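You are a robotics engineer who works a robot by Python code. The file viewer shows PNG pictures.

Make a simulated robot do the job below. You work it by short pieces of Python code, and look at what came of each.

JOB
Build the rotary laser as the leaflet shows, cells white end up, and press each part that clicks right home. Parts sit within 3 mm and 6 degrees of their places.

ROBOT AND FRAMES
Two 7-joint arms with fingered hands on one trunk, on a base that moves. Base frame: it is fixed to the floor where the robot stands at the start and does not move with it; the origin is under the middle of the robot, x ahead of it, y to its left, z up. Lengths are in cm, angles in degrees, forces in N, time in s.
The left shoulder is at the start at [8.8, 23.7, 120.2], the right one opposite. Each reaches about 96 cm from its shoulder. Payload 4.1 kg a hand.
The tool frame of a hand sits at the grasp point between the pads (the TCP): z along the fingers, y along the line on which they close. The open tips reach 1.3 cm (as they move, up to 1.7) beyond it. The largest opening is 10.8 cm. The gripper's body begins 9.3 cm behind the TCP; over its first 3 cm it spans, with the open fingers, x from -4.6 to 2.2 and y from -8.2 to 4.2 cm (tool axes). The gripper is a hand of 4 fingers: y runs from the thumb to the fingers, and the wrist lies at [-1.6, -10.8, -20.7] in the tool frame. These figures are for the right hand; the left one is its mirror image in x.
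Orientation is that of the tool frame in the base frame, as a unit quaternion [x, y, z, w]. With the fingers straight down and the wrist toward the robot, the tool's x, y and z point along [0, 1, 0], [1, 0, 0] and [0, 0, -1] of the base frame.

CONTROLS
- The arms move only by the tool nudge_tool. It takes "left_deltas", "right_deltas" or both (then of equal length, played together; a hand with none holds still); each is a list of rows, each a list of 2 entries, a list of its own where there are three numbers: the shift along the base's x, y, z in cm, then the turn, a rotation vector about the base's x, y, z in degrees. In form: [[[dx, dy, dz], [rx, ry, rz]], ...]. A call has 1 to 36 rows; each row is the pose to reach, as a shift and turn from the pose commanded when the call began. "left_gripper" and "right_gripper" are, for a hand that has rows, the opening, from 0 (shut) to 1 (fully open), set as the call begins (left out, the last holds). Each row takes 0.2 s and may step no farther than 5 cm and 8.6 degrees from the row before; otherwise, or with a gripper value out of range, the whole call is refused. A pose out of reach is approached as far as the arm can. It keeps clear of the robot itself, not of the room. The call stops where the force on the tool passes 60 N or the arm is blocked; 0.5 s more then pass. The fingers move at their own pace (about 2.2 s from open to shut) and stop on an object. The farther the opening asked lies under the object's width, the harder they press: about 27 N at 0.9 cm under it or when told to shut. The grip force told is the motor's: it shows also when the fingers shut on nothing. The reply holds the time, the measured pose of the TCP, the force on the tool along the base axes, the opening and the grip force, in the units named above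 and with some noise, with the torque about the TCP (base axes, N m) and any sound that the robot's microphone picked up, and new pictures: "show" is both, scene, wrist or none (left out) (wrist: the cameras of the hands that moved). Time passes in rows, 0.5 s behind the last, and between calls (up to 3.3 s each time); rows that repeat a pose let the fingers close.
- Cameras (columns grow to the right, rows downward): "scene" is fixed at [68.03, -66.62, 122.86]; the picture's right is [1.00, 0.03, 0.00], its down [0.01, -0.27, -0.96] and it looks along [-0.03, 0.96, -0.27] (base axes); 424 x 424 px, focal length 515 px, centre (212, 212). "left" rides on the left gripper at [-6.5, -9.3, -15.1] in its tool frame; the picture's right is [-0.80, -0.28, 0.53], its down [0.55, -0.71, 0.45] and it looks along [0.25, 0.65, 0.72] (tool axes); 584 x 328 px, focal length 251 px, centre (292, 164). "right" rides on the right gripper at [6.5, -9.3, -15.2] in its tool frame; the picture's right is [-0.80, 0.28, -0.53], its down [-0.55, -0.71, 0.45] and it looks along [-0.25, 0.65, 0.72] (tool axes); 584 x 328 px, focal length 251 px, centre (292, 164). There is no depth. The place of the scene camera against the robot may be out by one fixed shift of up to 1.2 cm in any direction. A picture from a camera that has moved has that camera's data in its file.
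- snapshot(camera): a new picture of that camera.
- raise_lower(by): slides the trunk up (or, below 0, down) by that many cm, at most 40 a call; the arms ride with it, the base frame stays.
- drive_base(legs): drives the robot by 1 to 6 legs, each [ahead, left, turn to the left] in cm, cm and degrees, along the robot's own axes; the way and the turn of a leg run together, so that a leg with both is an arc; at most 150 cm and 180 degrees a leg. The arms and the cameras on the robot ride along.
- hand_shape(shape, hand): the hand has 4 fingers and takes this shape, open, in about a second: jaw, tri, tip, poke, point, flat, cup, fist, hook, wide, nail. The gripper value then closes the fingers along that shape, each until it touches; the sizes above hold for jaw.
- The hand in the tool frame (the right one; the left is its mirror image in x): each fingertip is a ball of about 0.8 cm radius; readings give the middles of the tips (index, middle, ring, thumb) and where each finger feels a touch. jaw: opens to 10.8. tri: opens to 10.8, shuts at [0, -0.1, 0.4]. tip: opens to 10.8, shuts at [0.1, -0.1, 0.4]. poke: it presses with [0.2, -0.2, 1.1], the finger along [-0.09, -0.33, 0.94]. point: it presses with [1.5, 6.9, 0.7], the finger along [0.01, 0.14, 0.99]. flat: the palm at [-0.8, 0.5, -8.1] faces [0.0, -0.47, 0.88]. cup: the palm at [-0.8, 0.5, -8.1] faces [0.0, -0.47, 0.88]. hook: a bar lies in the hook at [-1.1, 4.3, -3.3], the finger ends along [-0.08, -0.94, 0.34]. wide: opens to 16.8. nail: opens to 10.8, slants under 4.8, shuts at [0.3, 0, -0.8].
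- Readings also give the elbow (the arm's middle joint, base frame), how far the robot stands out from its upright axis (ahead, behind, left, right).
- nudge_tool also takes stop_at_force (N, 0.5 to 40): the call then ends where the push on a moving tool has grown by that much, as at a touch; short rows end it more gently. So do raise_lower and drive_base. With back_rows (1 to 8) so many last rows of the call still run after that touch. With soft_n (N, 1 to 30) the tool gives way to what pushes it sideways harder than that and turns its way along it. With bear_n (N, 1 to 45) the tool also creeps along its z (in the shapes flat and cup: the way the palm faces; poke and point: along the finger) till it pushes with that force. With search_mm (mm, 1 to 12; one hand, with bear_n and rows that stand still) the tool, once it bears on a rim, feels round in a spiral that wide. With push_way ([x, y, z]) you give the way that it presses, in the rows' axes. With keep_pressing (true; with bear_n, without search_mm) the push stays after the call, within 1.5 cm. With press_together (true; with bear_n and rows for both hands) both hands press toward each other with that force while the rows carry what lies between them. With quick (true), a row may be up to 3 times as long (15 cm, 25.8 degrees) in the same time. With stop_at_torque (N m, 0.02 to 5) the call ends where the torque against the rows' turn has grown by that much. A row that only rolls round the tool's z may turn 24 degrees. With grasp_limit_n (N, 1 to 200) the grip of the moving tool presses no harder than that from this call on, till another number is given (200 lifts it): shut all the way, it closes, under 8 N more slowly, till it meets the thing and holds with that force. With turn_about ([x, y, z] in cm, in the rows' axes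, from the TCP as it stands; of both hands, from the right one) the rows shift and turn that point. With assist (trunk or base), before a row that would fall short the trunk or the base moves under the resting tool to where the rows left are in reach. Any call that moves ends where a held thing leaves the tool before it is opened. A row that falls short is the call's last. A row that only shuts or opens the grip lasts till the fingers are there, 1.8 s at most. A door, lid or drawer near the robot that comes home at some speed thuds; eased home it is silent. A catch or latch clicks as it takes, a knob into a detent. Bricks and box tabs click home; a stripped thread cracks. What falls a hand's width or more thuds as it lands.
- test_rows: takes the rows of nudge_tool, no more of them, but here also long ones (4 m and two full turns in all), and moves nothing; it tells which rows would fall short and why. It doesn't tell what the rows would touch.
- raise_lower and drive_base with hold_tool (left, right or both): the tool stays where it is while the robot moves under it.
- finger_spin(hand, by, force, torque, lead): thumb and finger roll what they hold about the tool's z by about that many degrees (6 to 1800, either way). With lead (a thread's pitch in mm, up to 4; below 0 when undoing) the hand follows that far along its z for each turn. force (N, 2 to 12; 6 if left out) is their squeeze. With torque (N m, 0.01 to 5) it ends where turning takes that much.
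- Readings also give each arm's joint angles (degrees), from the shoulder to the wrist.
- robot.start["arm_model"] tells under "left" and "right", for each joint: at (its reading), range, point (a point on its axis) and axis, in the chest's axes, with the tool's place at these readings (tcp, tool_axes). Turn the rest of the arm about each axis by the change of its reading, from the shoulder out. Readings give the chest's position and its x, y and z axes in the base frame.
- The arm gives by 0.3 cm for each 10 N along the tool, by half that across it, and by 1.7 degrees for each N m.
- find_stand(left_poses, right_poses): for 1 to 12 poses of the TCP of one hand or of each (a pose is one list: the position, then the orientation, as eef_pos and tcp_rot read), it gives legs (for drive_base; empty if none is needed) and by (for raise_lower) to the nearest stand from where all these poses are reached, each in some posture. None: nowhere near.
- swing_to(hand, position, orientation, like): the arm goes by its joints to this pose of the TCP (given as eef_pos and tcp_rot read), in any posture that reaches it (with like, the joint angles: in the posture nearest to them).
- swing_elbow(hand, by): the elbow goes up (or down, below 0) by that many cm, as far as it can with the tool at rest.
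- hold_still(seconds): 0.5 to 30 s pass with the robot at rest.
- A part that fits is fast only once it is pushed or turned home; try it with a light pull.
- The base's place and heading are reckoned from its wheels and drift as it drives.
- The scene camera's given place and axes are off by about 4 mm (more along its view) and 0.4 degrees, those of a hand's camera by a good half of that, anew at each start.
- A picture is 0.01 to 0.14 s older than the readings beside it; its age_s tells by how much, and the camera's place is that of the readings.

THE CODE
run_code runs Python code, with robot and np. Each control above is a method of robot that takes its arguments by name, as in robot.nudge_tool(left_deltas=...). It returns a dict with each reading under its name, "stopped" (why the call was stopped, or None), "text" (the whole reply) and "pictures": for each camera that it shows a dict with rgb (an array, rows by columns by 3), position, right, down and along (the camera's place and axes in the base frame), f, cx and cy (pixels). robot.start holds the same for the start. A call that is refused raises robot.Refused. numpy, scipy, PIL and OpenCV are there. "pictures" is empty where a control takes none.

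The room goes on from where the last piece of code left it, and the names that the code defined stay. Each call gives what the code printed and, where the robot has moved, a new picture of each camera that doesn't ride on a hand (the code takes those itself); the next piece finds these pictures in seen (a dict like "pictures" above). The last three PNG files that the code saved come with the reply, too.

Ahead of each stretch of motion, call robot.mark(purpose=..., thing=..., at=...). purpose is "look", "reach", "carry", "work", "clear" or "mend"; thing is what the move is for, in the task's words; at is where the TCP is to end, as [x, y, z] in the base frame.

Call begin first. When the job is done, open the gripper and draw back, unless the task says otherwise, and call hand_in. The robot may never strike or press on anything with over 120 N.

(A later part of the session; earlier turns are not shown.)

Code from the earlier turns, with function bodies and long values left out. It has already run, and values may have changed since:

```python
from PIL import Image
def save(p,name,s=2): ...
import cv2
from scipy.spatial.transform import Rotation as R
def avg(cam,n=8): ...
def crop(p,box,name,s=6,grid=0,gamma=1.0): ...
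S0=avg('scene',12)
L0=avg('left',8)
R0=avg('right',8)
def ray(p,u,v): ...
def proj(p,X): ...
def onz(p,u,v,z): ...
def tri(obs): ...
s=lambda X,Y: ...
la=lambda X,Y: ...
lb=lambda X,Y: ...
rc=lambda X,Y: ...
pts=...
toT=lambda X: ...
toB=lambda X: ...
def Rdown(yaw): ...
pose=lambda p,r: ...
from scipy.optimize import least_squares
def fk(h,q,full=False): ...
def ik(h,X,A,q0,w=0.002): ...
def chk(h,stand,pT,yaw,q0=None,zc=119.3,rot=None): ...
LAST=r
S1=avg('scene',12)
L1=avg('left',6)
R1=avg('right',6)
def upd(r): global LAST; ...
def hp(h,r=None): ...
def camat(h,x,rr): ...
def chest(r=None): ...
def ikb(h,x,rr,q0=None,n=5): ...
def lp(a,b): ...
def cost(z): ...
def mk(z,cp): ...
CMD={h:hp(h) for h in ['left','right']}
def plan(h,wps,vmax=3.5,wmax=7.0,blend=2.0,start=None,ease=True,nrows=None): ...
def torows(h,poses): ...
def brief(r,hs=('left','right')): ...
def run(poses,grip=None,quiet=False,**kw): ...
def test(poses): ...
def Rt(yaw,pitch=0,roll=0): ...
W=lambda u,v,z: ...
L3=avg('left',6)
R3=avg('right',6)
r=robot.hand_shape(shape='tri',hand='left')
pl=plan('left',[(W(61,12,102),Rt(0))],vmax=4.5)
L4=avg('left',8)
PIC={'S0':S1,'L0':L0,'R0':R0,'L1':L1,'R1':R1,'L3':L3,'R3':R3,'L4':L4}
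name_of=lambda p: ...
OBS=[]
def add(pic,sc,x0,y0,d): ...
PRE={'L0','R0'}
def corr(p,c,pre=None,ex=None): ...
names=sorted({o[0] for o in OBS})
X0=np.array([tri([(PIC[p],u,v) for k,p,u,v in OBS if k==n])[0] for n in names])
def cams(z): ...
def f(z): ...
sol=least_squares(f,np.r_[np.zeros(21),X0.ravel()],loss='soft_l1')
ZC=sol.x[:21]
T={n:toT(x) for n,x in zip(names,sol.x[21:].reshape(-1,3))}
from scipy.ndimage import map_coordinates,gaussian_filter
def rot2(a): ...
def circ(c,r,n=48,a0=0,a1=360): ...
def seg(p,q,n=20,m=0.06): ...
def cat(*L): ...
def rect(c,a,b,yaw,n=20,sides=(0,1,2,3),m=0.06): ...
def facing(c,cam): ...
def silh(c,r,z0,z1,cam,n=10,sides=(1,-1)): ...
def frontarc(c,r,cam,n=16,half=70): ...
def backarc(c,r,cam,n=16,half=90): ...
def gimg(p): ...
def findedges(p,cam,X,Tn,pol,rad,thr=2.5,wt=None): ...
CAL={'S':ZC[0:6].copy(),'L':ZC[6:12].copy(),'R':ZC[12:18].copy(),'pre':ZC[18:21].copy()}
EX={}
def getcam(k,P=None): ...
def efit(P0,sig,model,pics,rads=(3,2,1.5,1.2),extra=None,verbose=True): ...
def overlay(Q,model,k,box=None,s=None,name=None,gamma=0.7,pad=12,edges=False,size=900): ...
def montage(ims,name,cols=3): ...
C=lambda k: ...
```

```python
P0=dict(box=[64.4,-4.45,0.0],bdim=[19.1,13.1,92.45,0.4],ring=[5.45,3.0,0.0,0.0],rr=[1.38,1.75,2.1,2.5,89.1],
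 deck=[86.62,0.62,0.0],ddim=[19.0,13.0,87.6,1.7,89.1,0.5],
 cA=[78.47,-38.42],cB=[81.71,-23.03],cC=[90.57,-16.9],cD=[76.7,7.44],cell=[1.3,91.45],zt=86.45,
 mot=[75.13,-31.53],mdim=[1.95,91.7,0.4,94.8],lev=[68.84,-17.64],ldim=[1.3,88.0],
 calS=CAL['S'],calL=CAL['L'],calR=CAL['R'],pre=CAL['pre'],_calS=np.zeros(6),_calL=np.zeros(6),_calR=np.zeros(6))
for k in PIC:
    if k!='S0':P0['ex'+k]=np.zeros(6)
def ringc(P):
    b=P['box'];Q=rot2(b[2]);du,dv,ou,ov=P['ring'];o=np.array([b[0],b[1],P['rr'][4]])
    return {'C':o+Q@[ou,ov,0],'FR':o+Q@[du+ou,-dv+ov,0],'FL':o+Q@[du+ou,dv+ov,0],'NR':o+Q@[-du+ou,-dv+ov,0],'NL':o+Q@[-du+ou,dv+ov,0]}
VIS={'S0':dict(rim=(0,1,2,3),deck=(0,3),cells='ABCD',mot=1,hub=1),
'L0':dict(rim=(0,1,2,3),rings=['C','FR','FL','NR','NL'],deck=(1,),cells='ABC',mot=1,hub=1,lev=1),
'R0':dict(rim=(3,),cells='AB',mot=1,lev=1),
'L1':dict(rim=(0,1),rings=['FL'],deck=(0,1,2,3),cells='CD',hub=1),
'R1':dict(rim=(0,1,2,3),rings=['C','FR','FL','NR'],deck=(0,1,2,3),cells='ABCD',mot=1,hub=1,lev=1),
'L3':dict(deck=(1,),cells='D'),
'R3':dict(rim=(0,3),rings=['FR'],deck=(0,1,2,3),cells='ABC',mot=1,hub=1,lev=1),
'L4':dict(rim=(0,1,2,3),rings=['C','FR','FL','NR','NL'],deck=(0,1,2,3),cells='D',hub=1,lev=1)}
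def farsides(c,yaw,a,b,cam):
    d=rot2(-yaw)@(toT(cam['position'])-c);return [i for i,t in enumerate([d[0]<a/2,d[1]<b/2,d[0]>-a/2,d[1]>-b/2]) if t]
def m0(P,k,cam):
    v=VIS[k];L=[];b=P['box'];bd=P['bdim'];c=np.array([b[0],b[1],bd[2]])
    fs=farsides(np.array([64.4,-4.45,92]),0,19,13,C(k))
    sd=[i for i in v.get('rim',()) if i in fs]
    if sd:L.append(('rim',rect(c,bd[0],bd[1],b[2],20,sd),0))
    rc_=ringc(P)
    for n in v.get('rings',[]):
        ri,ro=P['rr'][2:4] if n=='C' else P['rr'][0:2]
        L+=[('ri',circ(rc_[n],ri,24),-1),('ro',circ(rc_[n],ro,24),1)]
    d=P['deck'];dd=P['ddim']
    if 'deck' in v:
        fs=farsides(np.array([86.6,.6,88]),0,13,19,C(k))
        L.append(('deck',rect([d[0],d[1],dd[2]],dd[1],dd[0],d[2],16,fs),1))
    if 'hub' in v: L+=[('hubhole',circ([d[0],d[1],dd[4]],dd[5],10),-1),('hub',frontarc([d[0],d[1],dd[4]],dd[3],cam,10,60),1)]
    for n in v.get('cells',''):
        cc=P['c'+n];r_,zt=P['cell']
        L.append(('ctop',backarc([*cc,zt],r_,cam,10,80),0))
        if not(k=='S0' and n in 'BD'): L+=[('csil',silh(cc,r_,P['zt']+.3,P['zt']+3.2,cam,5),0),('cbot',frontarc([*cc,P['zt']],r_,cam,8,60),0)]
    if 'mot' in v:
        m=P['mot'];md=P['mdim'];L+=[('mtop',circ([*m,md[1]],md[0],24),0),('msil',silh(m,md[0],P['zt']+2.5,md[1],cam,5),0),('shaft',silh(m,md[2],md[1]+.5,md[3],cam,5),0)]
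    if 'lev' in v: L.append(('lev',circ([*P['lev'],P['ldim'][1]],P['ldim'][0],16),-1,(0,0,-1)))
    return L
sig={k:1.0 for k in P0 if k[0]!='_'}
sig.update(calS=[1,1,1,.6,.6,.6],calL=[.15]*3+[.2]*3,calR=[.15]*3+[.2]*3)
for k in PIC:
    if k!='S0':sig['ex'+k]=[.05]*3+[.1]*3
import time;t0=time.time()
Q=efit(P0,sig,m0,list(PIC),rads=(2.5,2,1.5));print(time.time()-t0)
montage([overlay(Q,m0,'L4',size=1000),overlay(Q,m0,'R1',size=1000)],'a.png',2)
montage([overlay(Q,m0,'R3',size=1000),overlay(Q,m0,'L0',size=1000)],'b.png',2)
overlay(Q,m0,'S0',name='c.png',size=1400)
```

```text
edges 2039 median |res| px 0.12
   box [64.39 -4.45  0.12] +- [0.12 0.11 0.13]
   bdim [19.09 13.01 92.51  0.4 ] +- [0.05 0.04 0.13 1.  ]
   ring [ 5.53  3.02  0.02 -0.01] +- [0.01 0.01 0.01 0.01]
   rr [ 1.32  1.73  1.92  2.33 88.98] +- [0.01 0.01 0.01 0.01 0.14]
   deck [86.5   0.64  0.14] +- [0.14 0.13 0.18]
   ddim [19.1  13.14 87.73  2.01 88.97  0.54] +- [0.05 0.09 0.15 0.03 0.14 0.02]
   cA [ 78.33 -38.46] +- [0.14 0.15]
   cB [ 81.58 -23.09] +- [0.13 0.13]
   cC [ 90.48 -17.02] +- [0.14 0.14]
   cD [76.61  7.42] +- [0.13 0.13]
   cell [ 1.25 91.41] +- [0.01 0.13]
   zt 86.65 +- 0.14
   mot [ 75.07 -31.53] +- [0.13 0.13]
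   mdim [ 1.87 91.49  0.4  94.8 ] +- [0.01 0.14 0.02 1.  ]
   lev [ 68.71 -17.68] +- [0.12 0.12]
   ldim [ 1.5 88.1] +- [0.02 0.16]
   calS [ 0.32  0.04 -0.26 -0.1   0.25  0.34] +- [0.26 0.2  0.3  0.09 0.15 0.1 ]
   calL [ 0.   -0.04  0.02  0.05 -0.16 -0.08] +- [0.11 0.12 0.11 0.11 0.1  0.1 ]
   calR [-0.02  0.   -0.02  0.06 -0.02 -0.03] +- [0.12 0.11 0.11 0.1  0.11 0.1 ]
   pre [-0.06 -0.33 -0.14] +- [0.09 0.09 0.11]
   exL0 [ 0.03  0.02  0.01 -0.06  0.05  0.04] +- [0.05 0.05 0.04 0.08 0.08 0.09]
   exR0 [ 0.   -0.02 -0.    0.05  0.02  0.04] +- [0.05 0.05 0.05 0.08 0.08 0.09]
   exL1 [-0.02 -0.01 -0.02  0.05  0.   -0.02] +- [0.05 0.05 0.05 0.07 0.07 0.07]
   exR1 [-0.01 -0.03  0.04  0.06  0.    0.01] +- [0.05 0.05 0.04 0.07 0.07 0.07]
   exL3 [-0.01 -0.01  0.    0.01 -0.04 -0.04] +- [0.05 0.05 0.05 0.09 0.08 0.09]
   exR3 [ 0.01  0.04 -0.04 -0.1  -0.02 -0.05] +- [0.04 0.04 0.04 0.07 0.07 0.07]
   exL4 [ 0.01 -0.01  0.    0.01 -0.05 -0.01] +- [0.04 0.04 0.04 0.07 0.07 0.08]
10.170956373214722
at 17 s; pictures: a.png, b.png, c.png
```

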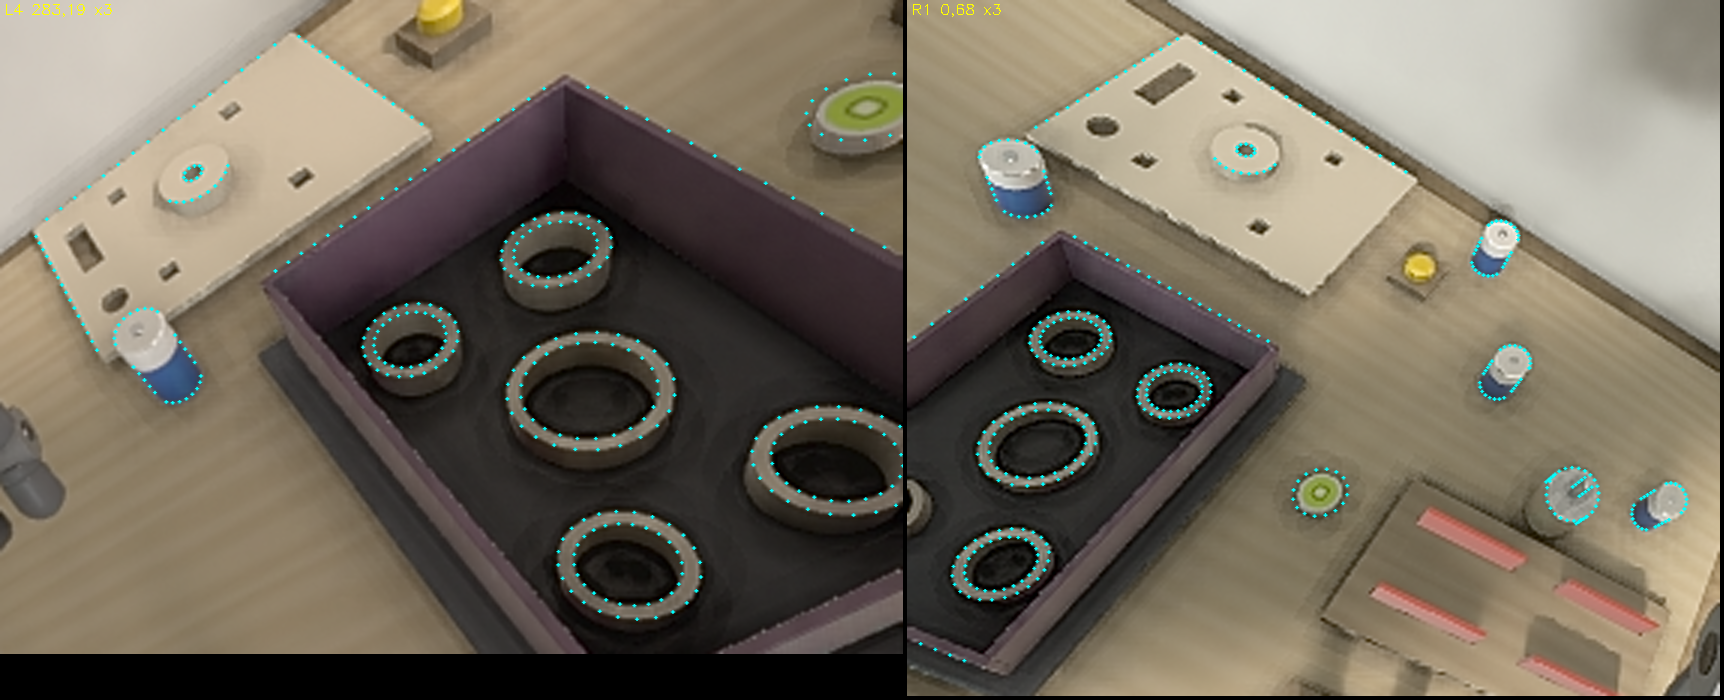

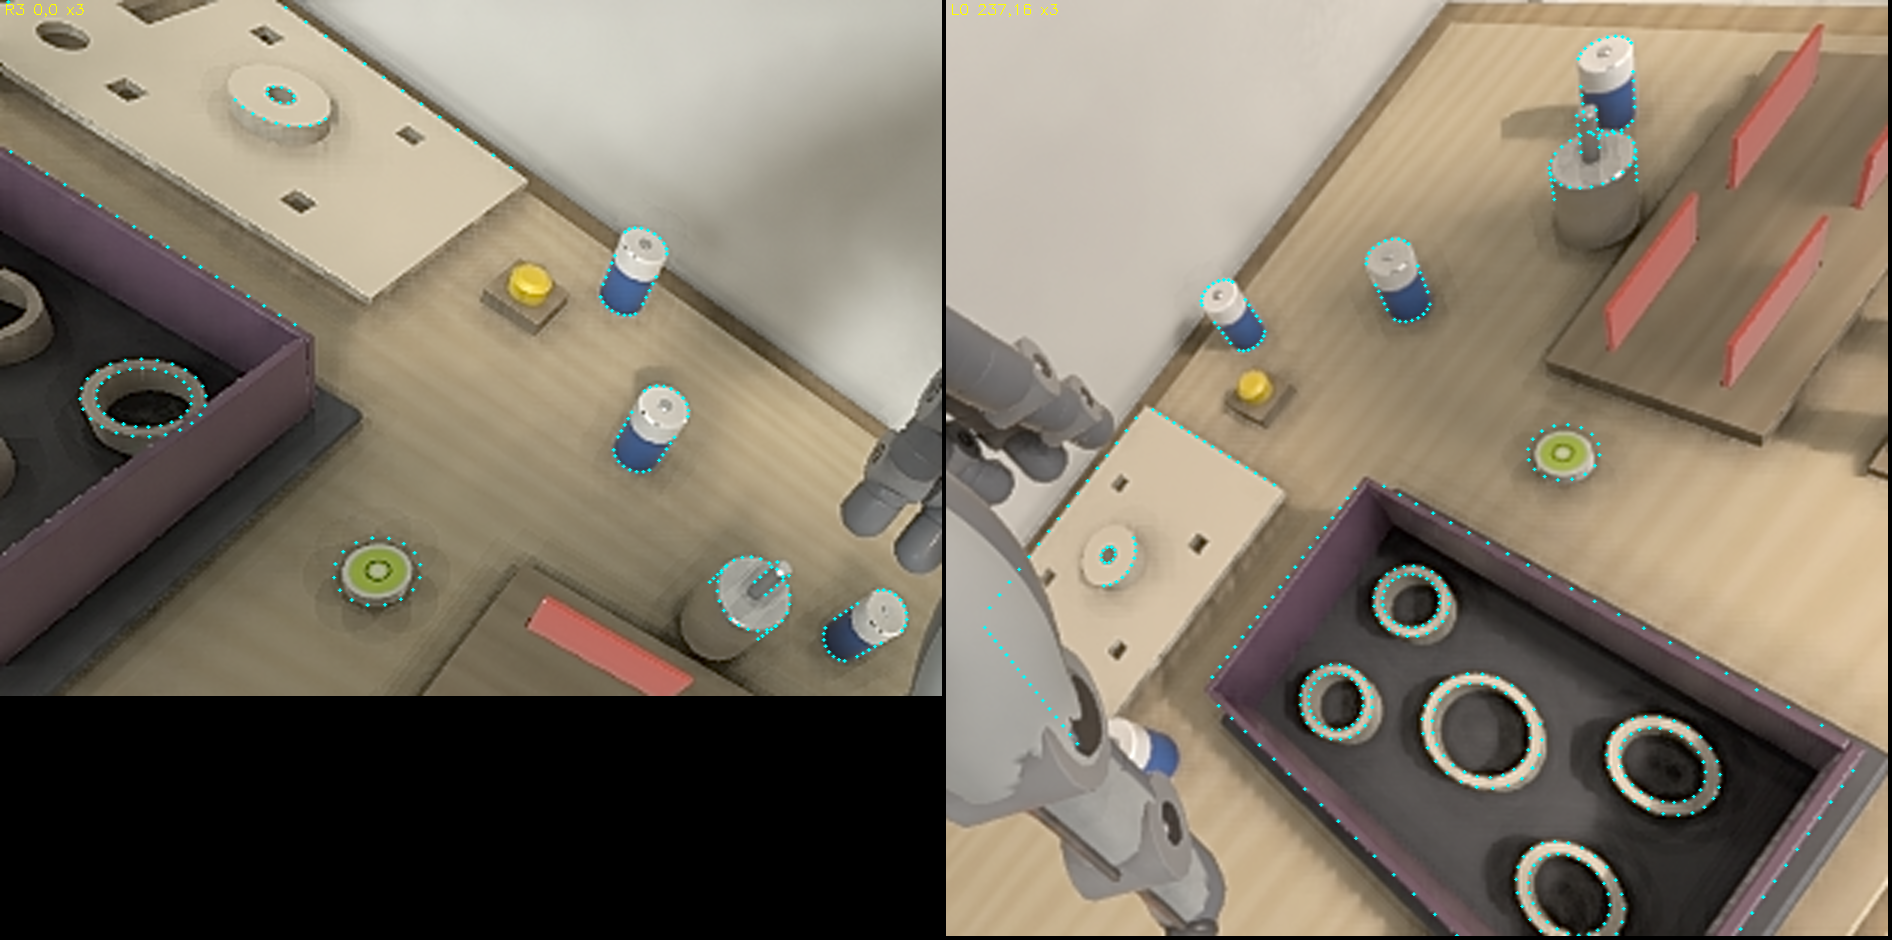

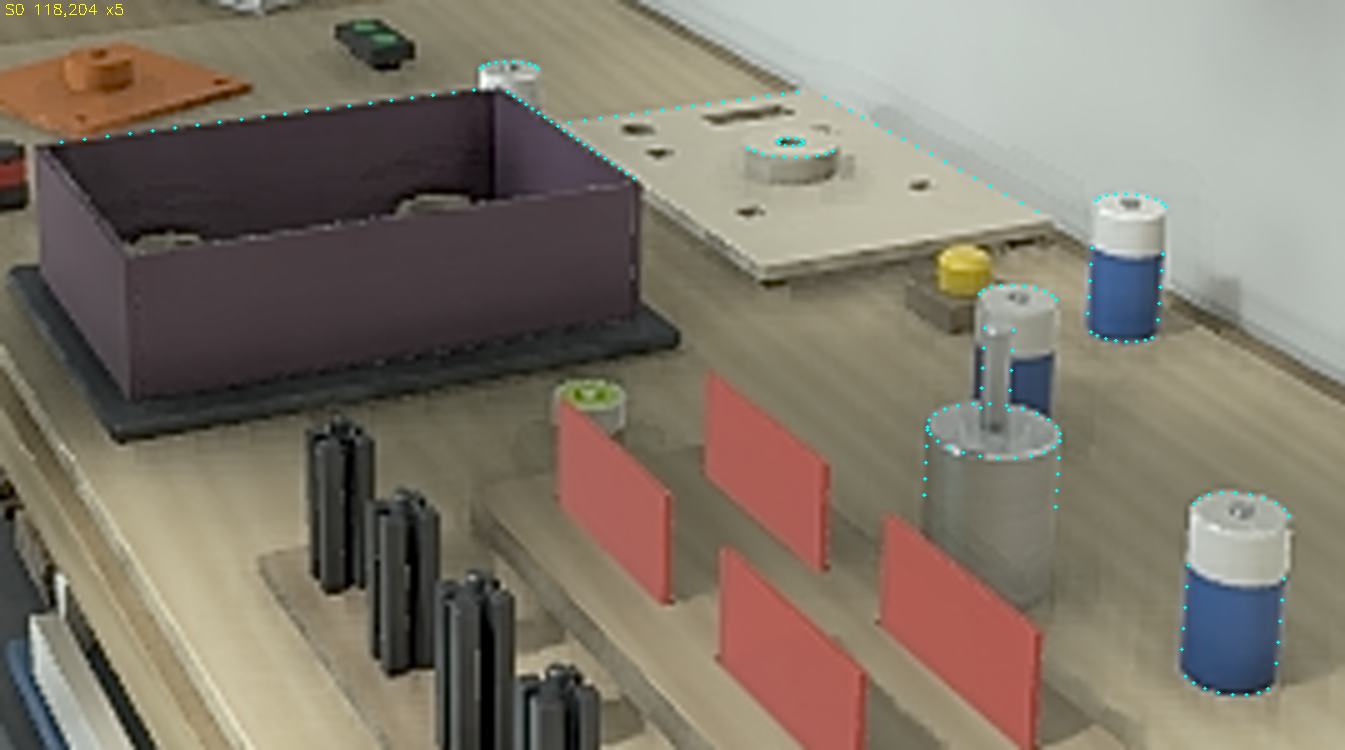

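```python
G={k:v for k,v in Q.items() if k[0]!='_'}
for k in 'SLR':CAL[k]=Q['cal'+k].copy()
CAL['pre']=Q['pre'].copy()
for k in PIC:
    if 'ex'+k in Q:EX[k]=Q['ex'+k].copy()
def shot(h,name,n=5):
    p=avg(h,n);PIC[name]=p;p['read']=LAST;return p
def view(k,box=None,s=3,name='a.png',gamma=0.8,grid=20):
    box=box or ((0,0,330,328) if k[0]=='R' else (254,0,584,328) if k[0]=='L' else (90,150,390,400))
    return crop(PIC[k],box,name,s,grid=grid,gamma=gamma)
robot.mark(purpose="reach",thing="the motor",at=W(75.07,-31.53,90.9).tolist())
pr=plan('right',[(W(74.2,-31.5,100),Rt(0)),(W(75.05,-31.53,96.5),Rt(0),2.0)],vmax=3.5)
run({'right':pr},grip={'right':0.46},grasp_limit_n=20)
shot('right','R5');view('R5');print(LAST['right_fingertips'])
```

```text
t=20.1 right T[ 74.92 -31.77  96.62] yaw 0.1 z[-0.  0. -1.] F[ 0.8 -0.9  0.6] tq[0.   0.03 0.01] gap 5.02 gf 0.0 q[47, 58, -54, 108, -141, 68, -119]
  > right joints allow a turn about the tool's z of: [320.0, -30.0]
[[0.88, 3.27, 0.4], [-0.99, 3.25, 0.37], [-2.63, -0.83, -5.98], [-0.31, -3.36, 0.31]]
at 20 s; pictures: scene, a.png
```

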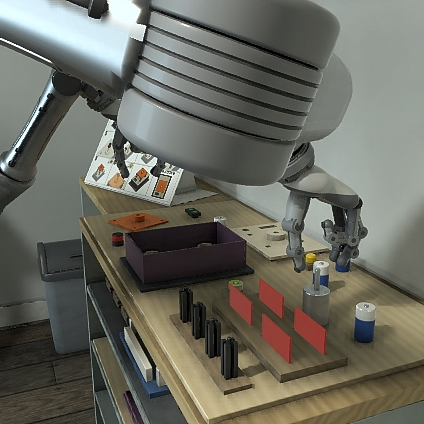

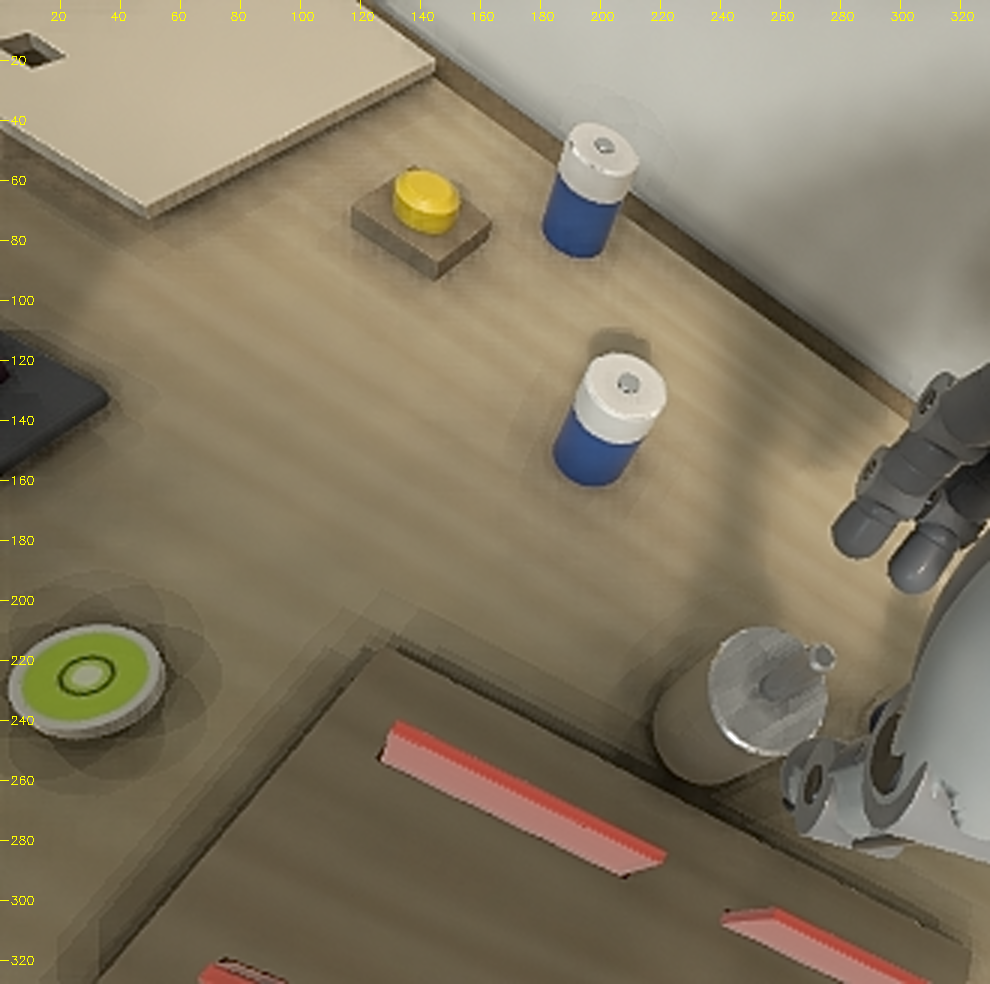

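```python
ps_=[robot.snapshot(camera='right')['pictures']['right'] for _ in range(8)]
print(np.array([toT(p['position']) for p in ps_]));print(np.std([p['along'] for p in ps_],0)*57.3)
print(robot.snapshot(camera='right')['text'])
def m1(P,k,cam):
    L=[]
    for n in 'BC':
        cc=P['c'+n];r_,zt=P['cell']
        L+=[('ctop',backarc([*cc,zt],r_,cam,10,80),0),('csil',silh(cc,r_,P['zt']+.3,P['zt']+3.2,cam,5),0),('cbot',frontarc([*cc,P['zt']],r_,cam,8,60),0)]
    m=P['mot'];md=P['mdim'];L+=[('mtop',circ([*m,md[1]],md[0],24),0),('msil',silh(m,md[0],P['zt']+.5,md[1],cam,8),0),('mb',frontarc([*m,P['zt']],md[0],cam),0),('shaft',circ([*m,md[3]],md[2],10),0)]
    d=P['deck'];dd=P['ddim'];L.append(('deck',rect([d[0],d[1],dd[2]],dd[1],dd[0],d[2],40,(0,3)),1))
    return L
Q=efit({**G,'exR5':np.zeros(6)},dict(exR5=[.1]*3+[.15]*3,mot=.1,mdim=[.05,.1,.1,.3]),m1,['R5'])
tips=np.array(LAST['right_fingertips']);x,rr=hp('right')
a_=overlay(Q,m1,'R5',box=(170,100,330,290),s=6)
cam=camat('right',x,rr);cam=corr(cam,CAL['R'])
for t in tips:
    X=x+rr.apply(t);uv=proj(cam,X);D=(X-cam['position'])@cam['along']
    cv2.circle(a_,(int((uv[0]-170)*6),int((uv[1]-100)*6)),int(0.8/D*250.8*6),(255,0,0),1)
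Image.fromarray(a_).save('a.png')
```

```text
[[ 65.59 -25.3  111.6 ]
 [ 65.59 -25.3  111.6 ]
 [ 65.59 -25.3  111.6 ]
 [ 65.59 -25.3  111.6 ]
 [ 65.59 -25.3  111.6 ]
 [ 65.59 -25.3  111.6 ]
 [ 65.59 -25.3  111.6 ]
 [ 65.59 -25.3  111.6 ]]
[0. 0. 0.]
taken
edges 134 median |res| px 0.11
   exR5 [ 0.08 -0.05 -0.08  0.04 -0.01 -0.  ] +- [0.06 0.06 0.07 0.09 0.11 0.11]
   mot [ 75.01 -31.39] +- [0.05 0.05]
   mdim [ 1.9  91.49  0.26 94.81] +- [0.01 0.06 0.02 0.07]
at 20 s; pictures: a.png
```

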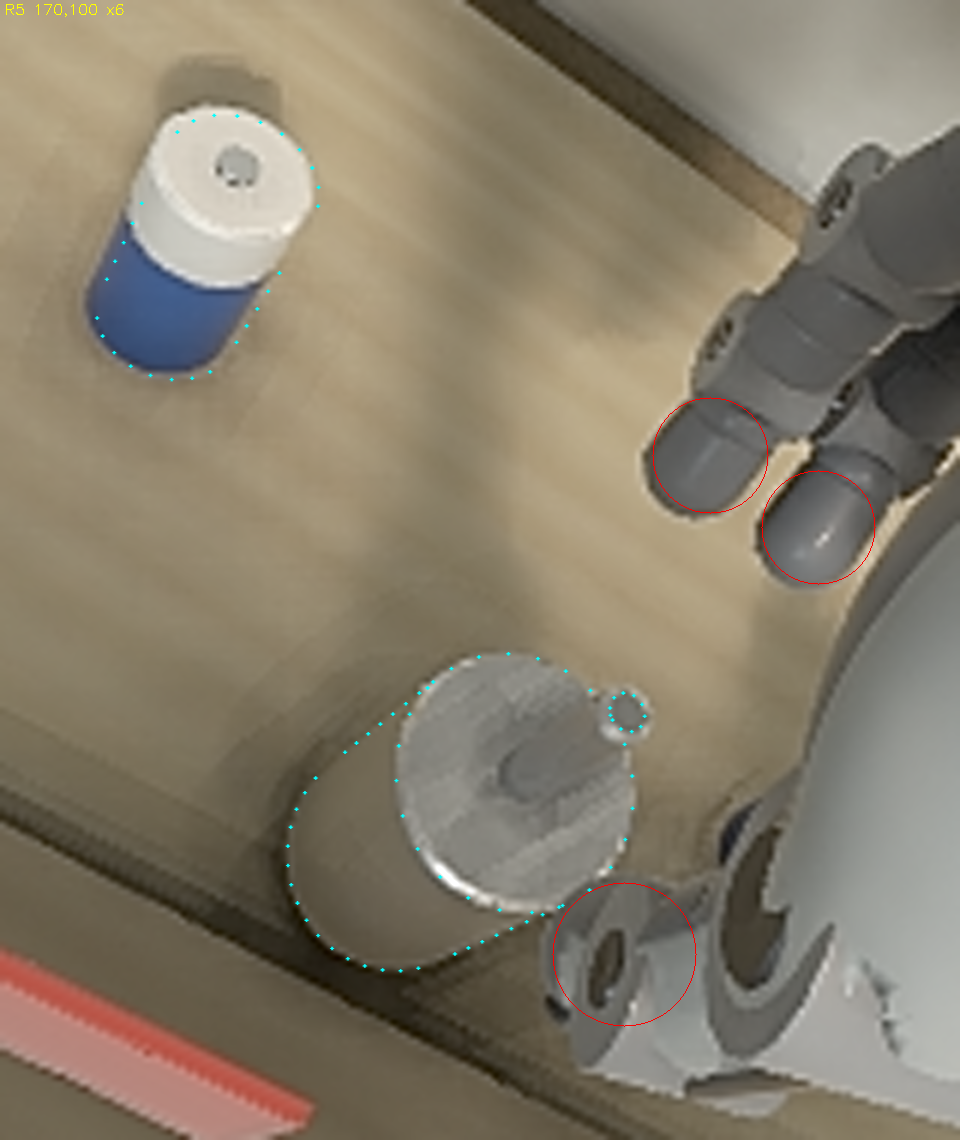

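```python
VIS['R5']=dict(deck=(0,3),cells='BC',mot=1)
def m0b(P,k,cam):
    L=[l for l in m0(P,k,cam) if l[0] not in('lev','shaft')]
    if k=='R5':
        L=[l for l in m1(P,k,cam) if l[0]!='shaft']
    if VIS[k].get('lev') or k=='R5': L.append(('lev',circ([*P['lev'],P['ldim'][1]],P['ldim'][0],16),-1,(0,0,-1)))
    return L
Q=efit({**G,'exR5':np.zeros(6)},dict(exR5=[.15]*3+[.3]*3),m1,['R5'],rads=(5,4,3,2))
P0={**G,'exR5':Q['exR5'],'_exR5':np.zeros(6),'ldim':[1.1,88.05],'_calS':np.zeros(6),'_calL':np.zeros(6),'_calR':np.zeros(6)}
for k in EX:P0['_ex'+k]=np.zeros(6)
sig['exR5']=[.06]*3+[.12]*3
Q=efit(P0,sig,m0b,list(PIC),rads=(3,2,1.5))
overlay(Q,m0b,'R5',name='a.png',box=(0,0,330,290),s=4)
```

```text
edges 167 median |res| px 0.14
   exR5 [ 0.13 -0.05  0.15 -0.08  0.1  -0.22] +- [0.05 0.05 0.05 0.09 0.12 0.07]
edges 2192 median |res| px 0.12
   box [64.32 -4.41  0.14] +- [0.11 0.11 0.12]
   bdim [19.06 12.99 92.55  0.4 ] +- [0.04 0.04 0.12 1.  ]
   ring [ 5.52  3.01  0.02 -0.01] +- [0.01 0.01 0.01 0.01]
   rr [ 1.32  1.73  1.92  2.33 89.02] +- [0.01 0.01 0.01 0.01 0.12]
   deck [86.39  0.69  0.19] +- [0.13 0.12 0.16]
   ddim [19.05 13.09 87.8   2.01 89.02  0.54] +- [0.04 0.08 0.13 0.03 0.13 0.02]
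   cA [ 78.25 -38.36] +- [0.13 0.13]
   cB [ 81.5  -23.02] +- [0.12 0.12]
   cC [ 90.37 -16.95] +- [0.13 0.13]
   cD [76.52  7.46] +- [0.12 0.12]
   cell [ 1.25 91.44] +- [0.01 0.12]
   zt 86.7 +- 0.13
   mot [ 74.98 -31.44] +- [0.12 0.12]
   mdim [ 1.89 91.52  0.4  94.8 ] +- [0.01 0.12 1.   1.  ]
   lev [ 68.65 -17.61] +- [0.11 0.11]
   ldim [ 0.96 88.08] +- [0.01 0.13]
   calS [ 0.25  0.05 -0.11 -0.07  0.24  0.33] +- [0.25 0.18 0.27 0.08 0.14 0.1 ]
   calL [ 0.01 -0.01 -0.01  0.01 -0.16 -0.07] +- [0.11 0.11 0.11 0.1  0.09 0.1 ]
   calR [-0.   -0.    0.01  0.05 -0.1  -0.06] +- [0.11 0.11 0.11 0.09 0.1  0.1 ]
   pre [-0.07 -0.32 -0.13] +- [0.09 0.09 0.11]
   exL0 [ 0.03  0.02  0.01 -0.06  0.05  0.04] +- [0.05 0.05 0.04 0.08 0.08 0.08]
   exR0 [-0.   -0.02 -0.    0.06  0.    0.05] +- [0.05 0.05 0.05 0.08 0.08 0.08]
   exL1 [-0.02 -0.01 -0.01  0.03  0.   -0.01] +- [0.05 0.05 0.04 0.07 0.07 0.07]
   exR1 [-0.03 -0.03  0.03  0.06 -0.03  0.02] +- [0.04 0.04 0.04 0.06 0.07 0.07]
   exL3 [-0.01 -0.01  0.    0.02 -0.04 -0.04] +- [0.05 0.05 0.05 0.08 0.08 0.09]
   exR3 [-0.    0.05 -0.07 -0.08 -0.07 -0.03] +- [0.04 0.04 0.04 0.07 0.07 0.06]
   exL4 [-0.   -0.   -0.    0.01 -0.06 -0.  ] +- [0.04 0.04 0.04 0.07 0.07 0.08]
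   exR5 [ 0.04 -0.01  0.05 -0.04  0.11 -0.08] +- [0.05 0.05 0.05 0.08 0.09 0.08]
at 20 s; pictures: a.png
```

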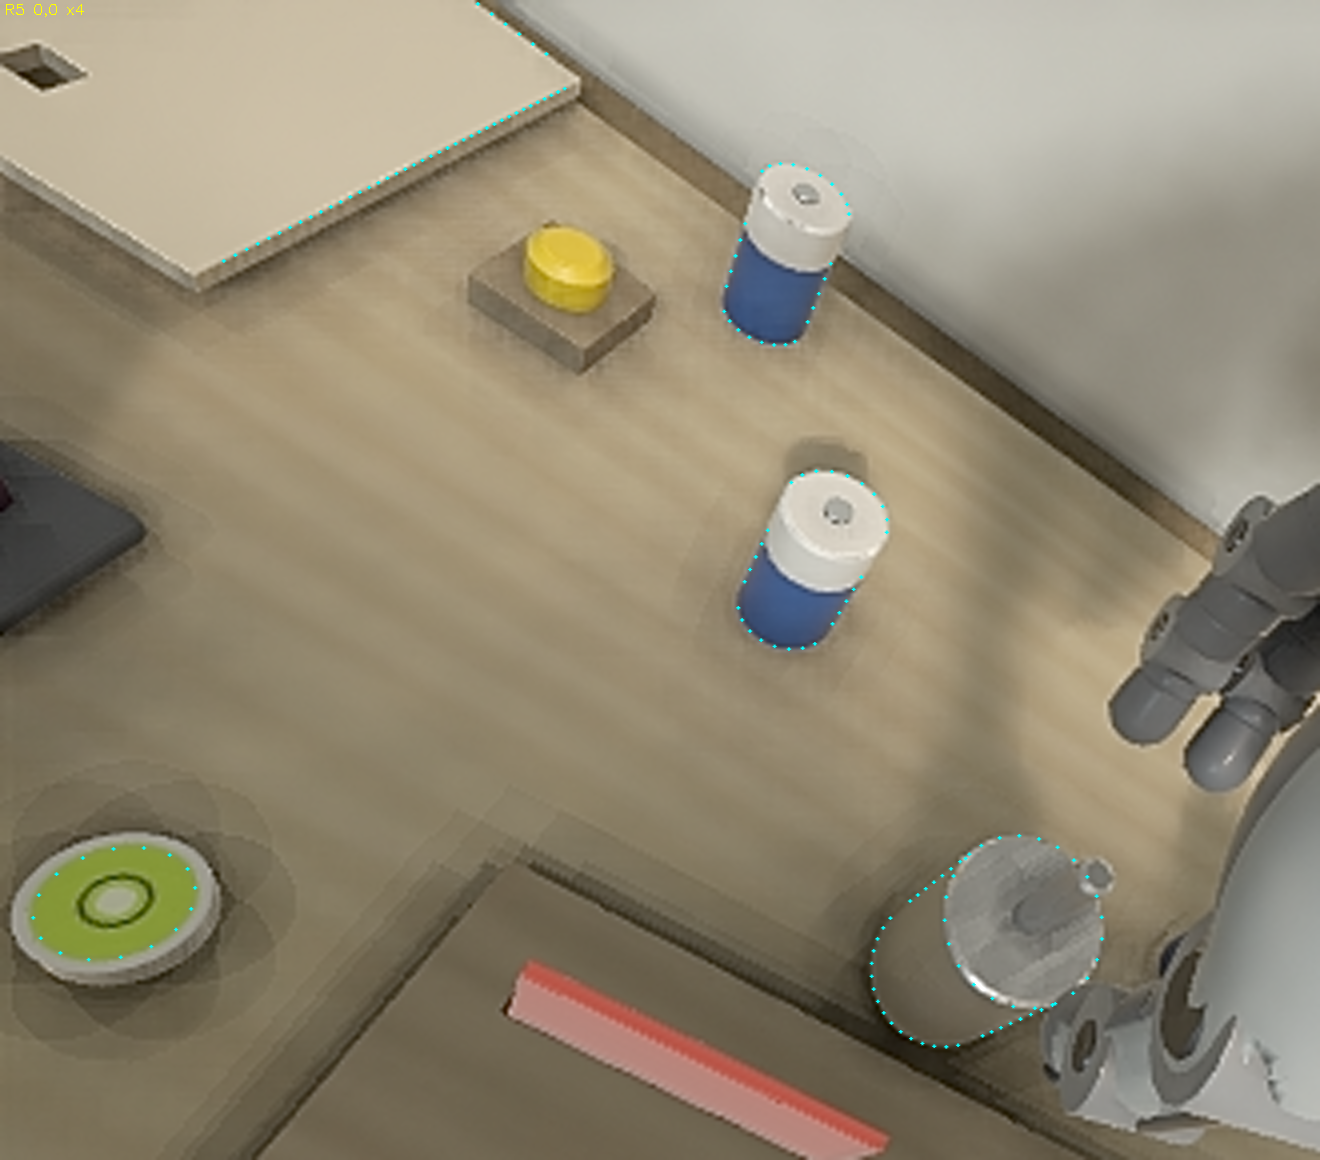

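```python
def commit(Q,keys=None):
    for k,v in Q.items():
        if k[0]=='_' or (keys and k not in keys):continue
        if k.startswith('cal'):CAL[k[3]]=v.copy()
        elif k=='pre':CAL['pre']=v.copy()
        elif k.startswith('ex'):EX[k[2:]]=v.copy()
        G[k]=v
commit(Q)
def blend(h,a=0.65):
    x,rr=hp(h);c,cr=CMD[h]
    CMD[h]=(c+a*(x-c),R.from_rotvec(a*(rr*cr.inv()).as_rotvec())*cr)
def grip(h,g,n=1,**kw):
    return run({h:[CMD[h]]*n},grip={h:g},**kw)
blend('right')
run({'right':plan('right',[(W(74.98,-31.5,90.9),Rt(0))],vmax=2.0)},stop_at_force=6)
r=grip('right',0.2,grasp_limit_n=20)
print(r['text'])
shot('right','R6');view('R6')
```

```text
t=22.8 right T[ 74.96 -31.48  90.63] yaw 0.1 z[-0.  0. -1.] F[-0.15  0.4  -0.4 ] tq[-0.   -0.01  0.01] gap 5.02 gf 0.1 q[44, 54, -57, 103, -147, 64, -118]
  > right joints allow a turn about the tool's z of: [350.0, -40.0]
t=24.1 right T[ 74.93 -31.46  90.62] yaw 0.1 z[-0.  0. -1.] F[-0.24  0.44 -0.2 ] tq[-0.02 -0.02 -0.02] gap 3.06 gf 19.7 q[44, 54, -57, 103, -147, 64, -118]
  > left_mean force: [0.11, 0.0, -0.15]
  > right_mean force: [-0.01, -0.21, 0.31]
  > right_touch: [[0.78, 1.76, 0.38], [-0.72, 1.77, 0.37], -, [-0.07, -1.89, 0.27]]
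  > right joints allow a turn about the tool's z of: [350.0, -40.0]
t: 24.1
left_eef_pos: [50.82, 35.65, 102.08]
left_tcp_rot: [0.542, 0.84, -0.002, 0.0]
left_force: [0.1, 0.7, 0.4]
left_mean force: [0.11, 0.0, -0.15]
left_torque: [-0.03, -0.01, -0.01]
left_finger_gap: 4.42
left_grip_force: 0.1
left_shape: tri
left_fingertips: [[-0.88, 3.03, 0.36], [0.89, 2.99, 0.44], [2.69, -0.78, -6.05], [0.33, -3.15, 0.32]]
left_joint angles: [6.5, 12.9, -19.1, 142.8, -0.5, -110.3, 24.9]
left_elbow: [18.37, 31.08, 96.96]
right_eef_pos: [81.25, 1.74, 90.62]
right_tcp_rot: [0.544, 0.839, 0.0, -0.001]
right_force: [-0.4, 0.3, -0.2]
right_mean force: [-0.01, -0.21, 0.31]
right_torque: [-0.01, -0.03, -0.02]
right_finger_gap: 3.06
right_grip_force: 19.7
right_shape: tri
right_fingertips: [[1.02, 2.24, 0.37], [-0.96, 2.2, 0.39], [-2.65, -0.8, -6.47], [-0.13, -2.39, 0.31]]
right_touch: [[0.78, 1.76, 0.38], [-0.72, 1.77, 0.37], -, [-0.07, -1.89, 0.27]]
right_joint angles: [43.6, 53.9, -57.1, 103.1, -146.7, 63.8, -117.9]
right_elbow: [67.02, -36.46, 119.72]
right joints allow a turn about the tool's z of: [350.0, -40.0]
trunk travel left (down, up): [-84.7, 9.3]
robot x, y, heading: [17.56, -3.23, 23.4]
stands out: [66.8, 28.9, 38.2, 58.0]
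chest position: [17.91, -3.14, 134.19]
chest axes: [[0.9165, 0.4, -0.0032], [-0.4, 0.9165, 0.0006], [0.0032, 0.0007, 1.0]]
at 24 s; pictures: scene, a.png
```

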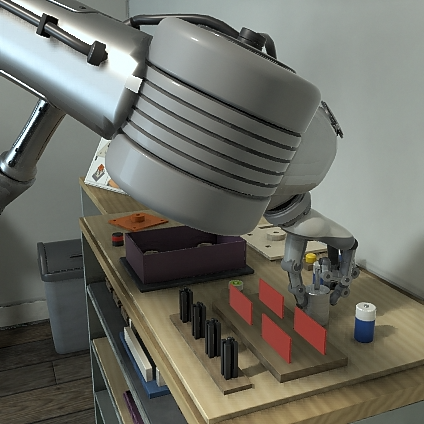

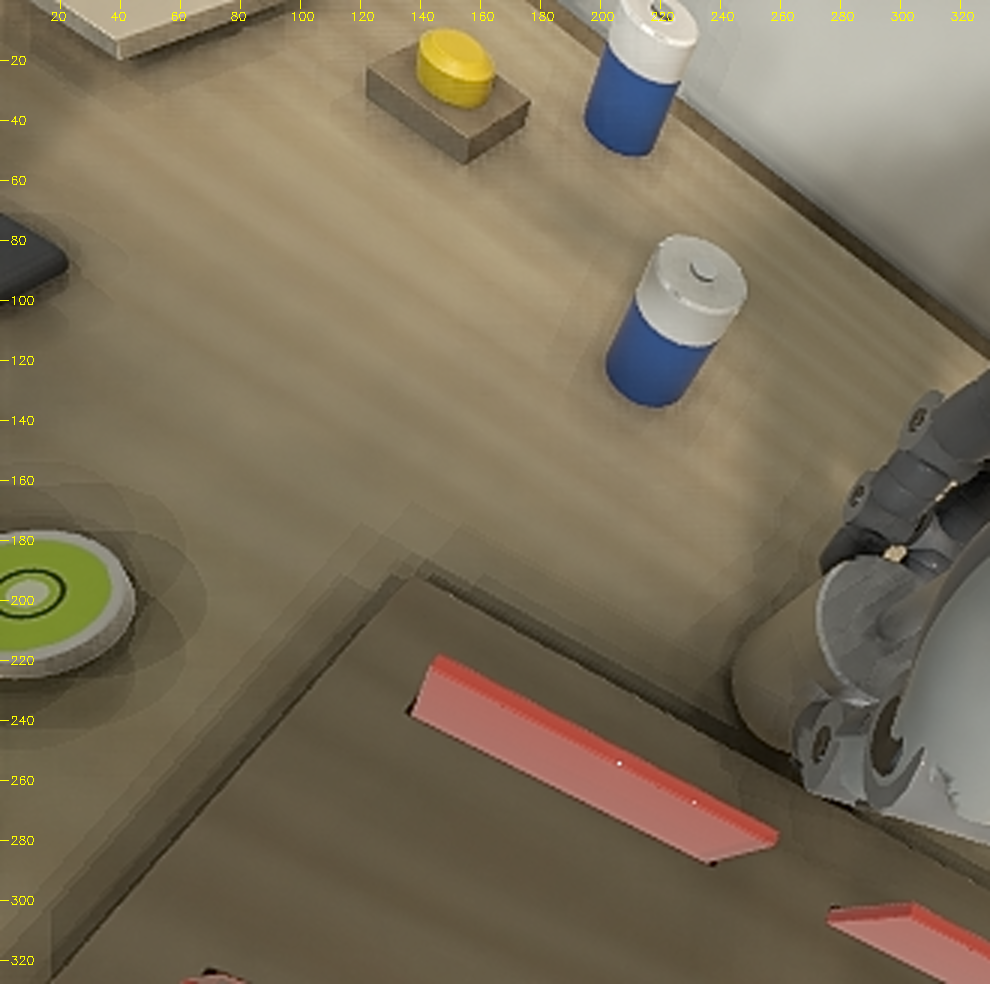

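```python
def circle3(t):
    t=np.array(t,float);A=2*(t[1:,:2]-t[0,:2]);b=(t[1:,:2]**2).sum(1)-(t[0,:2]**2).sum()
    c=np.linalg.solve(A,b);return c,np.linalg.norm(t[0,:2]-c)
print(repr(LAST['right_touch']))
blend('right')
RC=ringc(G);print(RC)
robot.mark(purpose="carry",thing="the motor",at=W(64.33,-4.42,91.4).tolist())
pr=plan('right',[(W(74.95,-31.45,98.5),Rt(0),2.5),(W(64.35,-4.45,99),Rt(0)),(W(64.35,-4.45,93.7),Rt(0),2.0)],vmax=4,blend=2.5)
pl=plan('left',[(W(70,14,101),Rt(-30))],vmax=1.5,wmax=4)
test({'right':pr,'left':pl})
run({'right':pr,'left':pl})
shot('right','R7');shot('left','L7');view('R7');view('L7',name='b.png')
print(LAST['right_touch'])
```

```text
[[0.78, 1.76, 0.38], [-0.72, 1.77, 0.37], None, [-0.07, -1.89, 0.27]]
{'C': array([64.34, -4.42, 89.02]), 'FR': array([69.87, -7.42, 89.02]), 'FL': array([69.85, -1.4 , 89.02]), 'NR': array([58.82, -7.45, 89.02]), 'NL': array([58.81, -1.42, 89.02])}
16 rows: every row is in reach
left fingertips at the last pose, as now bent (base frame): [[61.1, 39.9, 100.7], [61.3, 41.7, 100.7], [57.7, 43.9, 107.1], [55.1, 41.7, 100.8]]
right fingertips at the last pose, as now bent (base frame): [[62.2, 24.0, 93.4], [63.0, 22.1, 93.4], [60.9, 19.4, 100.3], [58.4, 21.1, 93.5]]
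t=28.6 right T[64.19 -4.48 93.71] yaw 0.1 z[ 0.  0. -1.] F[-0.86  0.27 -1.4 ] tq[ 0.05 -0.04  0.  ] gap 2.85 gf 19.7 q[67, 22, -80, 107, -149, 91, -82]
t=28.6 left T[ 69.85  13.95 100.99] yaw -29.8 z[-0.01 -0.   -1.  ] F[-0.53 -0.2  -0.3 ] tq[ 0.    0.   -0.03] gap 4.42 gf 0.0 q[15, 22, -7, 128, 33, -97, 2]
  > right_touch: [[0.82, 1.66, 0.42], [-0.71, 1.79, 0.4], -, [-0.14, -1.92, 0.27]]
  > left joints allow a turn about the tool's z of: [220.0, -60.0]
  > right joints allow a turn about the tool's z of: [310.0, -70.0]
[[0.82, 1.66, 0.42], [-0.71, 1.79, 0.4], None, [-0.14, -1.92, 0.27]]
at 29 s; pictures: scene, a.png, b.png
```

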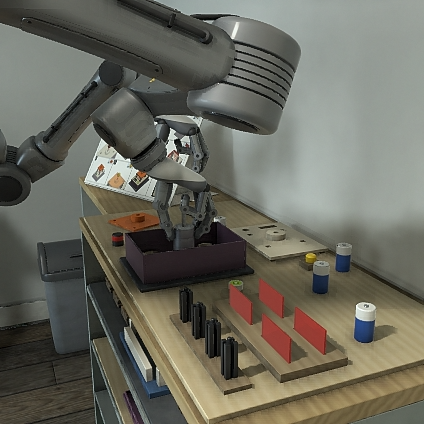

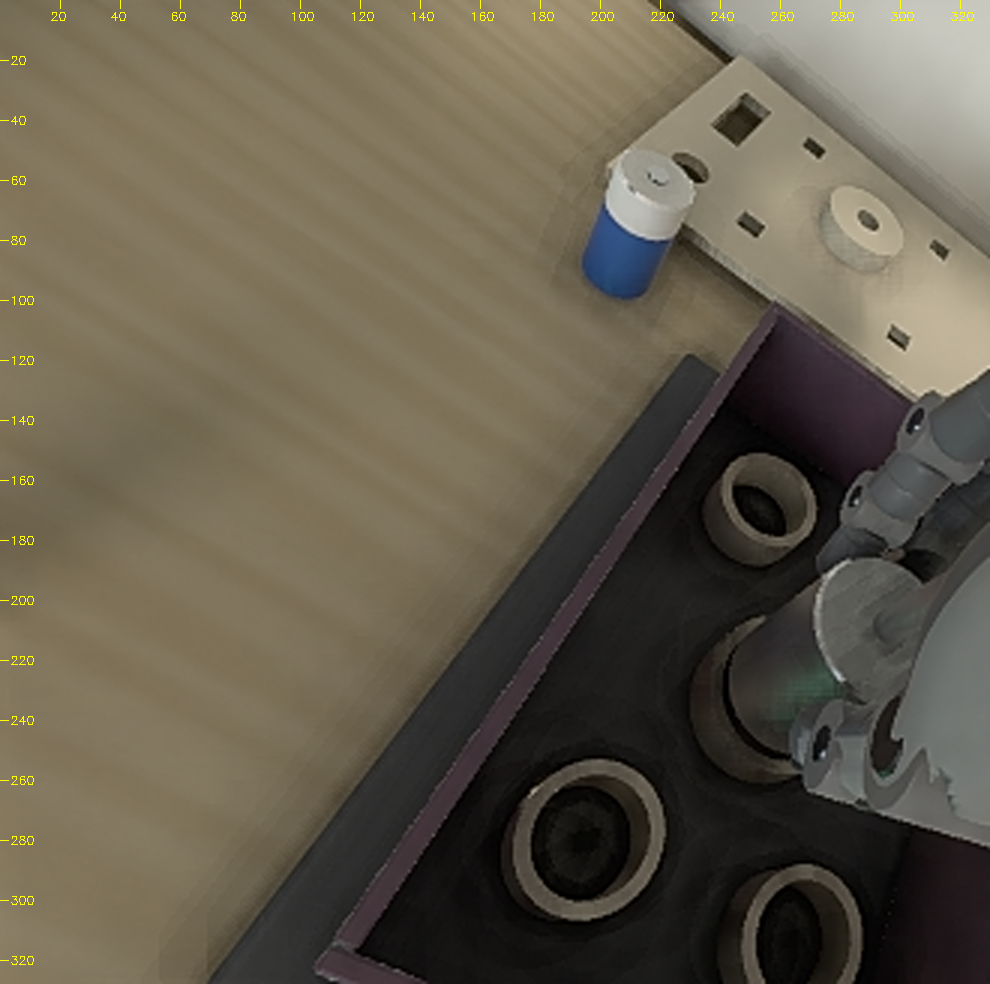

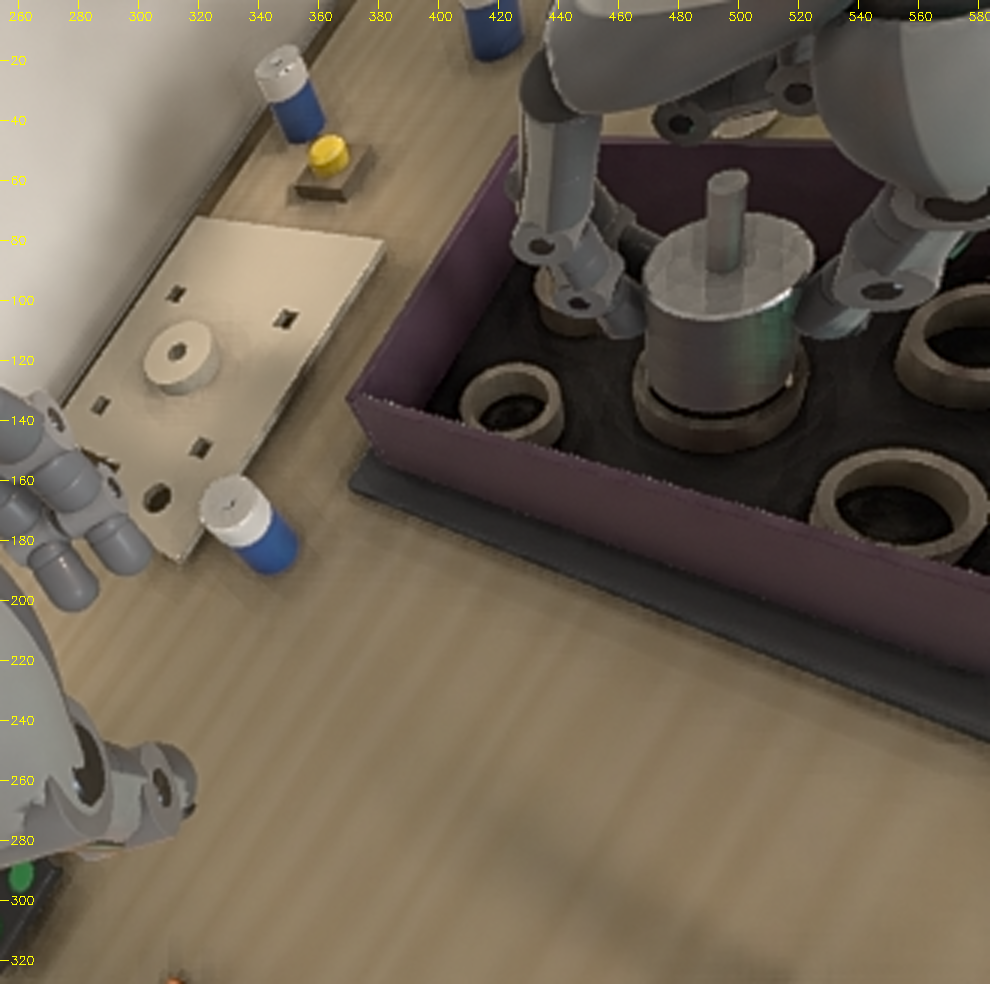

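```python
def tilt(XT,c,a):
    """a = lean of the axis toward (u,v) in degrees, about point c"""
    M=R.from_rotvec(np.radians([-a[1],a[0],0])).as_matrix();c=np.array(c,float)
    return (XT[0]-c)@M.T+c,XT[1]@M.T
def sel(XT,mask): return XT[0][mask],XT[1][mask]
def boxprims(P,k,cam,rings=(),rim=(),half=()):
    L=[];rc_=ringc(P);b=P['box'];bd=P['bdim']
    for n in rings:
        ri,ro=P['rr'][2:4] if n=='C' else P['rr'][0:2]
        L+=[('ri',circ(rc_[n],ri,24),-1),('ro',circ(rc_[n],ro,24),1)]
    for n in half:
        ri,ro=P['rr'][2:4] if n=='C' else P['rr'][0:2]
        L+=[('ri',frontarc(rc_[n],ri,cam,12,50),-1),('ro',frontarc(rc_[n],ro,cam,12,60),1)]
    if rim:L.append(('rim',rect([b[0],b[1],bd[2]],bd[0],bd[1],b[2],20,rim),0))
    return L
def cellprims(P,n,cam):
    cc=P['c'+n];r_,zt=P['cell']
    return [('ctop',backarc([*cc,zt],r_,cam,10,80),0),('csil',silh(cc,r_,P['zt']+.3,P['zt']+3.2,cam,5),0),('cbot',frontarc([*cc,P['zt']],r_,cam,8,60),0)]
def deckprims(P,cam,sides):
    d=P['deck'];dd=P['ddim']
    return [('deck',rect([d[0],d[1],dd[2]],dd[1],dd[0],d[2],16,sides),1),('hubhole',circ([d[0],d[1],dd[4]],dd[5],10),-1)]
def m2(P,k,cam):
    o=P['o'];a=P['tl'];r_=P['mdim'][0];H=4.82
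    L=[('mb',tilt(frontarc(o,r_,cam,16,70),o,a),1),('mtop',tilt(circ(o+[0,0,H],r_,24) if k[0]=='L' else circ(o+[0,0,H],r_,16,-20,170),o,a),1),('msil',tilt(silh(o,r_,o[2]+.2,o[2]+2.5,cam,6),o,a),0)]
    if k=='R7':L+=boxprims(P,k,cam,['FL','NL','NR'],(1,),['C'])+cellprims(P,'D',cam)+deckprims(P,cam,(0,1))
    else:L+=boxprims(P,k,cam,[],(0,),['C'])+cellprims(P,'D',cam)+cellprims(P,'C',cam)+deckprims(P,cam,(0,3))+[('r',backarc(ringc(P)[n],P['rr'][1],cam,12),1) for n in ['FL','NL']]
    return L
EXS=[.08]*3+[.15]*3
Q=efit({**G,'exR7':np.zeros(6),'exL7':np.zeros(6),'o':[64.2,-4.48,89.8],'tl':[0,0]},dict(exR7=EXS,exL7=EXS,o=.5,tl=3),m2,['R7','L7'],rads=(4,3,2,1.5))
montage([overlay(Q,m2,'R7'),overlay(Q,m2,'L7')],'a.png')
```

```text
edges 479 median |res| px 0.13
   exR7 [-0.04  0.08 -0.07  0.01 -0.04 -0.01] +- [0.03 0.02 0.02 0.05 0.07 0.06]
   exL7 [ 0.03 -0.01 -0.07 -0.09  0.03 -0.1 ] +- [0.05 0.04 0.03 0.06 0.07 0.06]
   o [64.27 -4.29 89.68] +- [0.02 0.02 0.05]
   tl [ 0.84 -0.15] +- [0.28 0.27]
at 29 s; pictures: a.png
```

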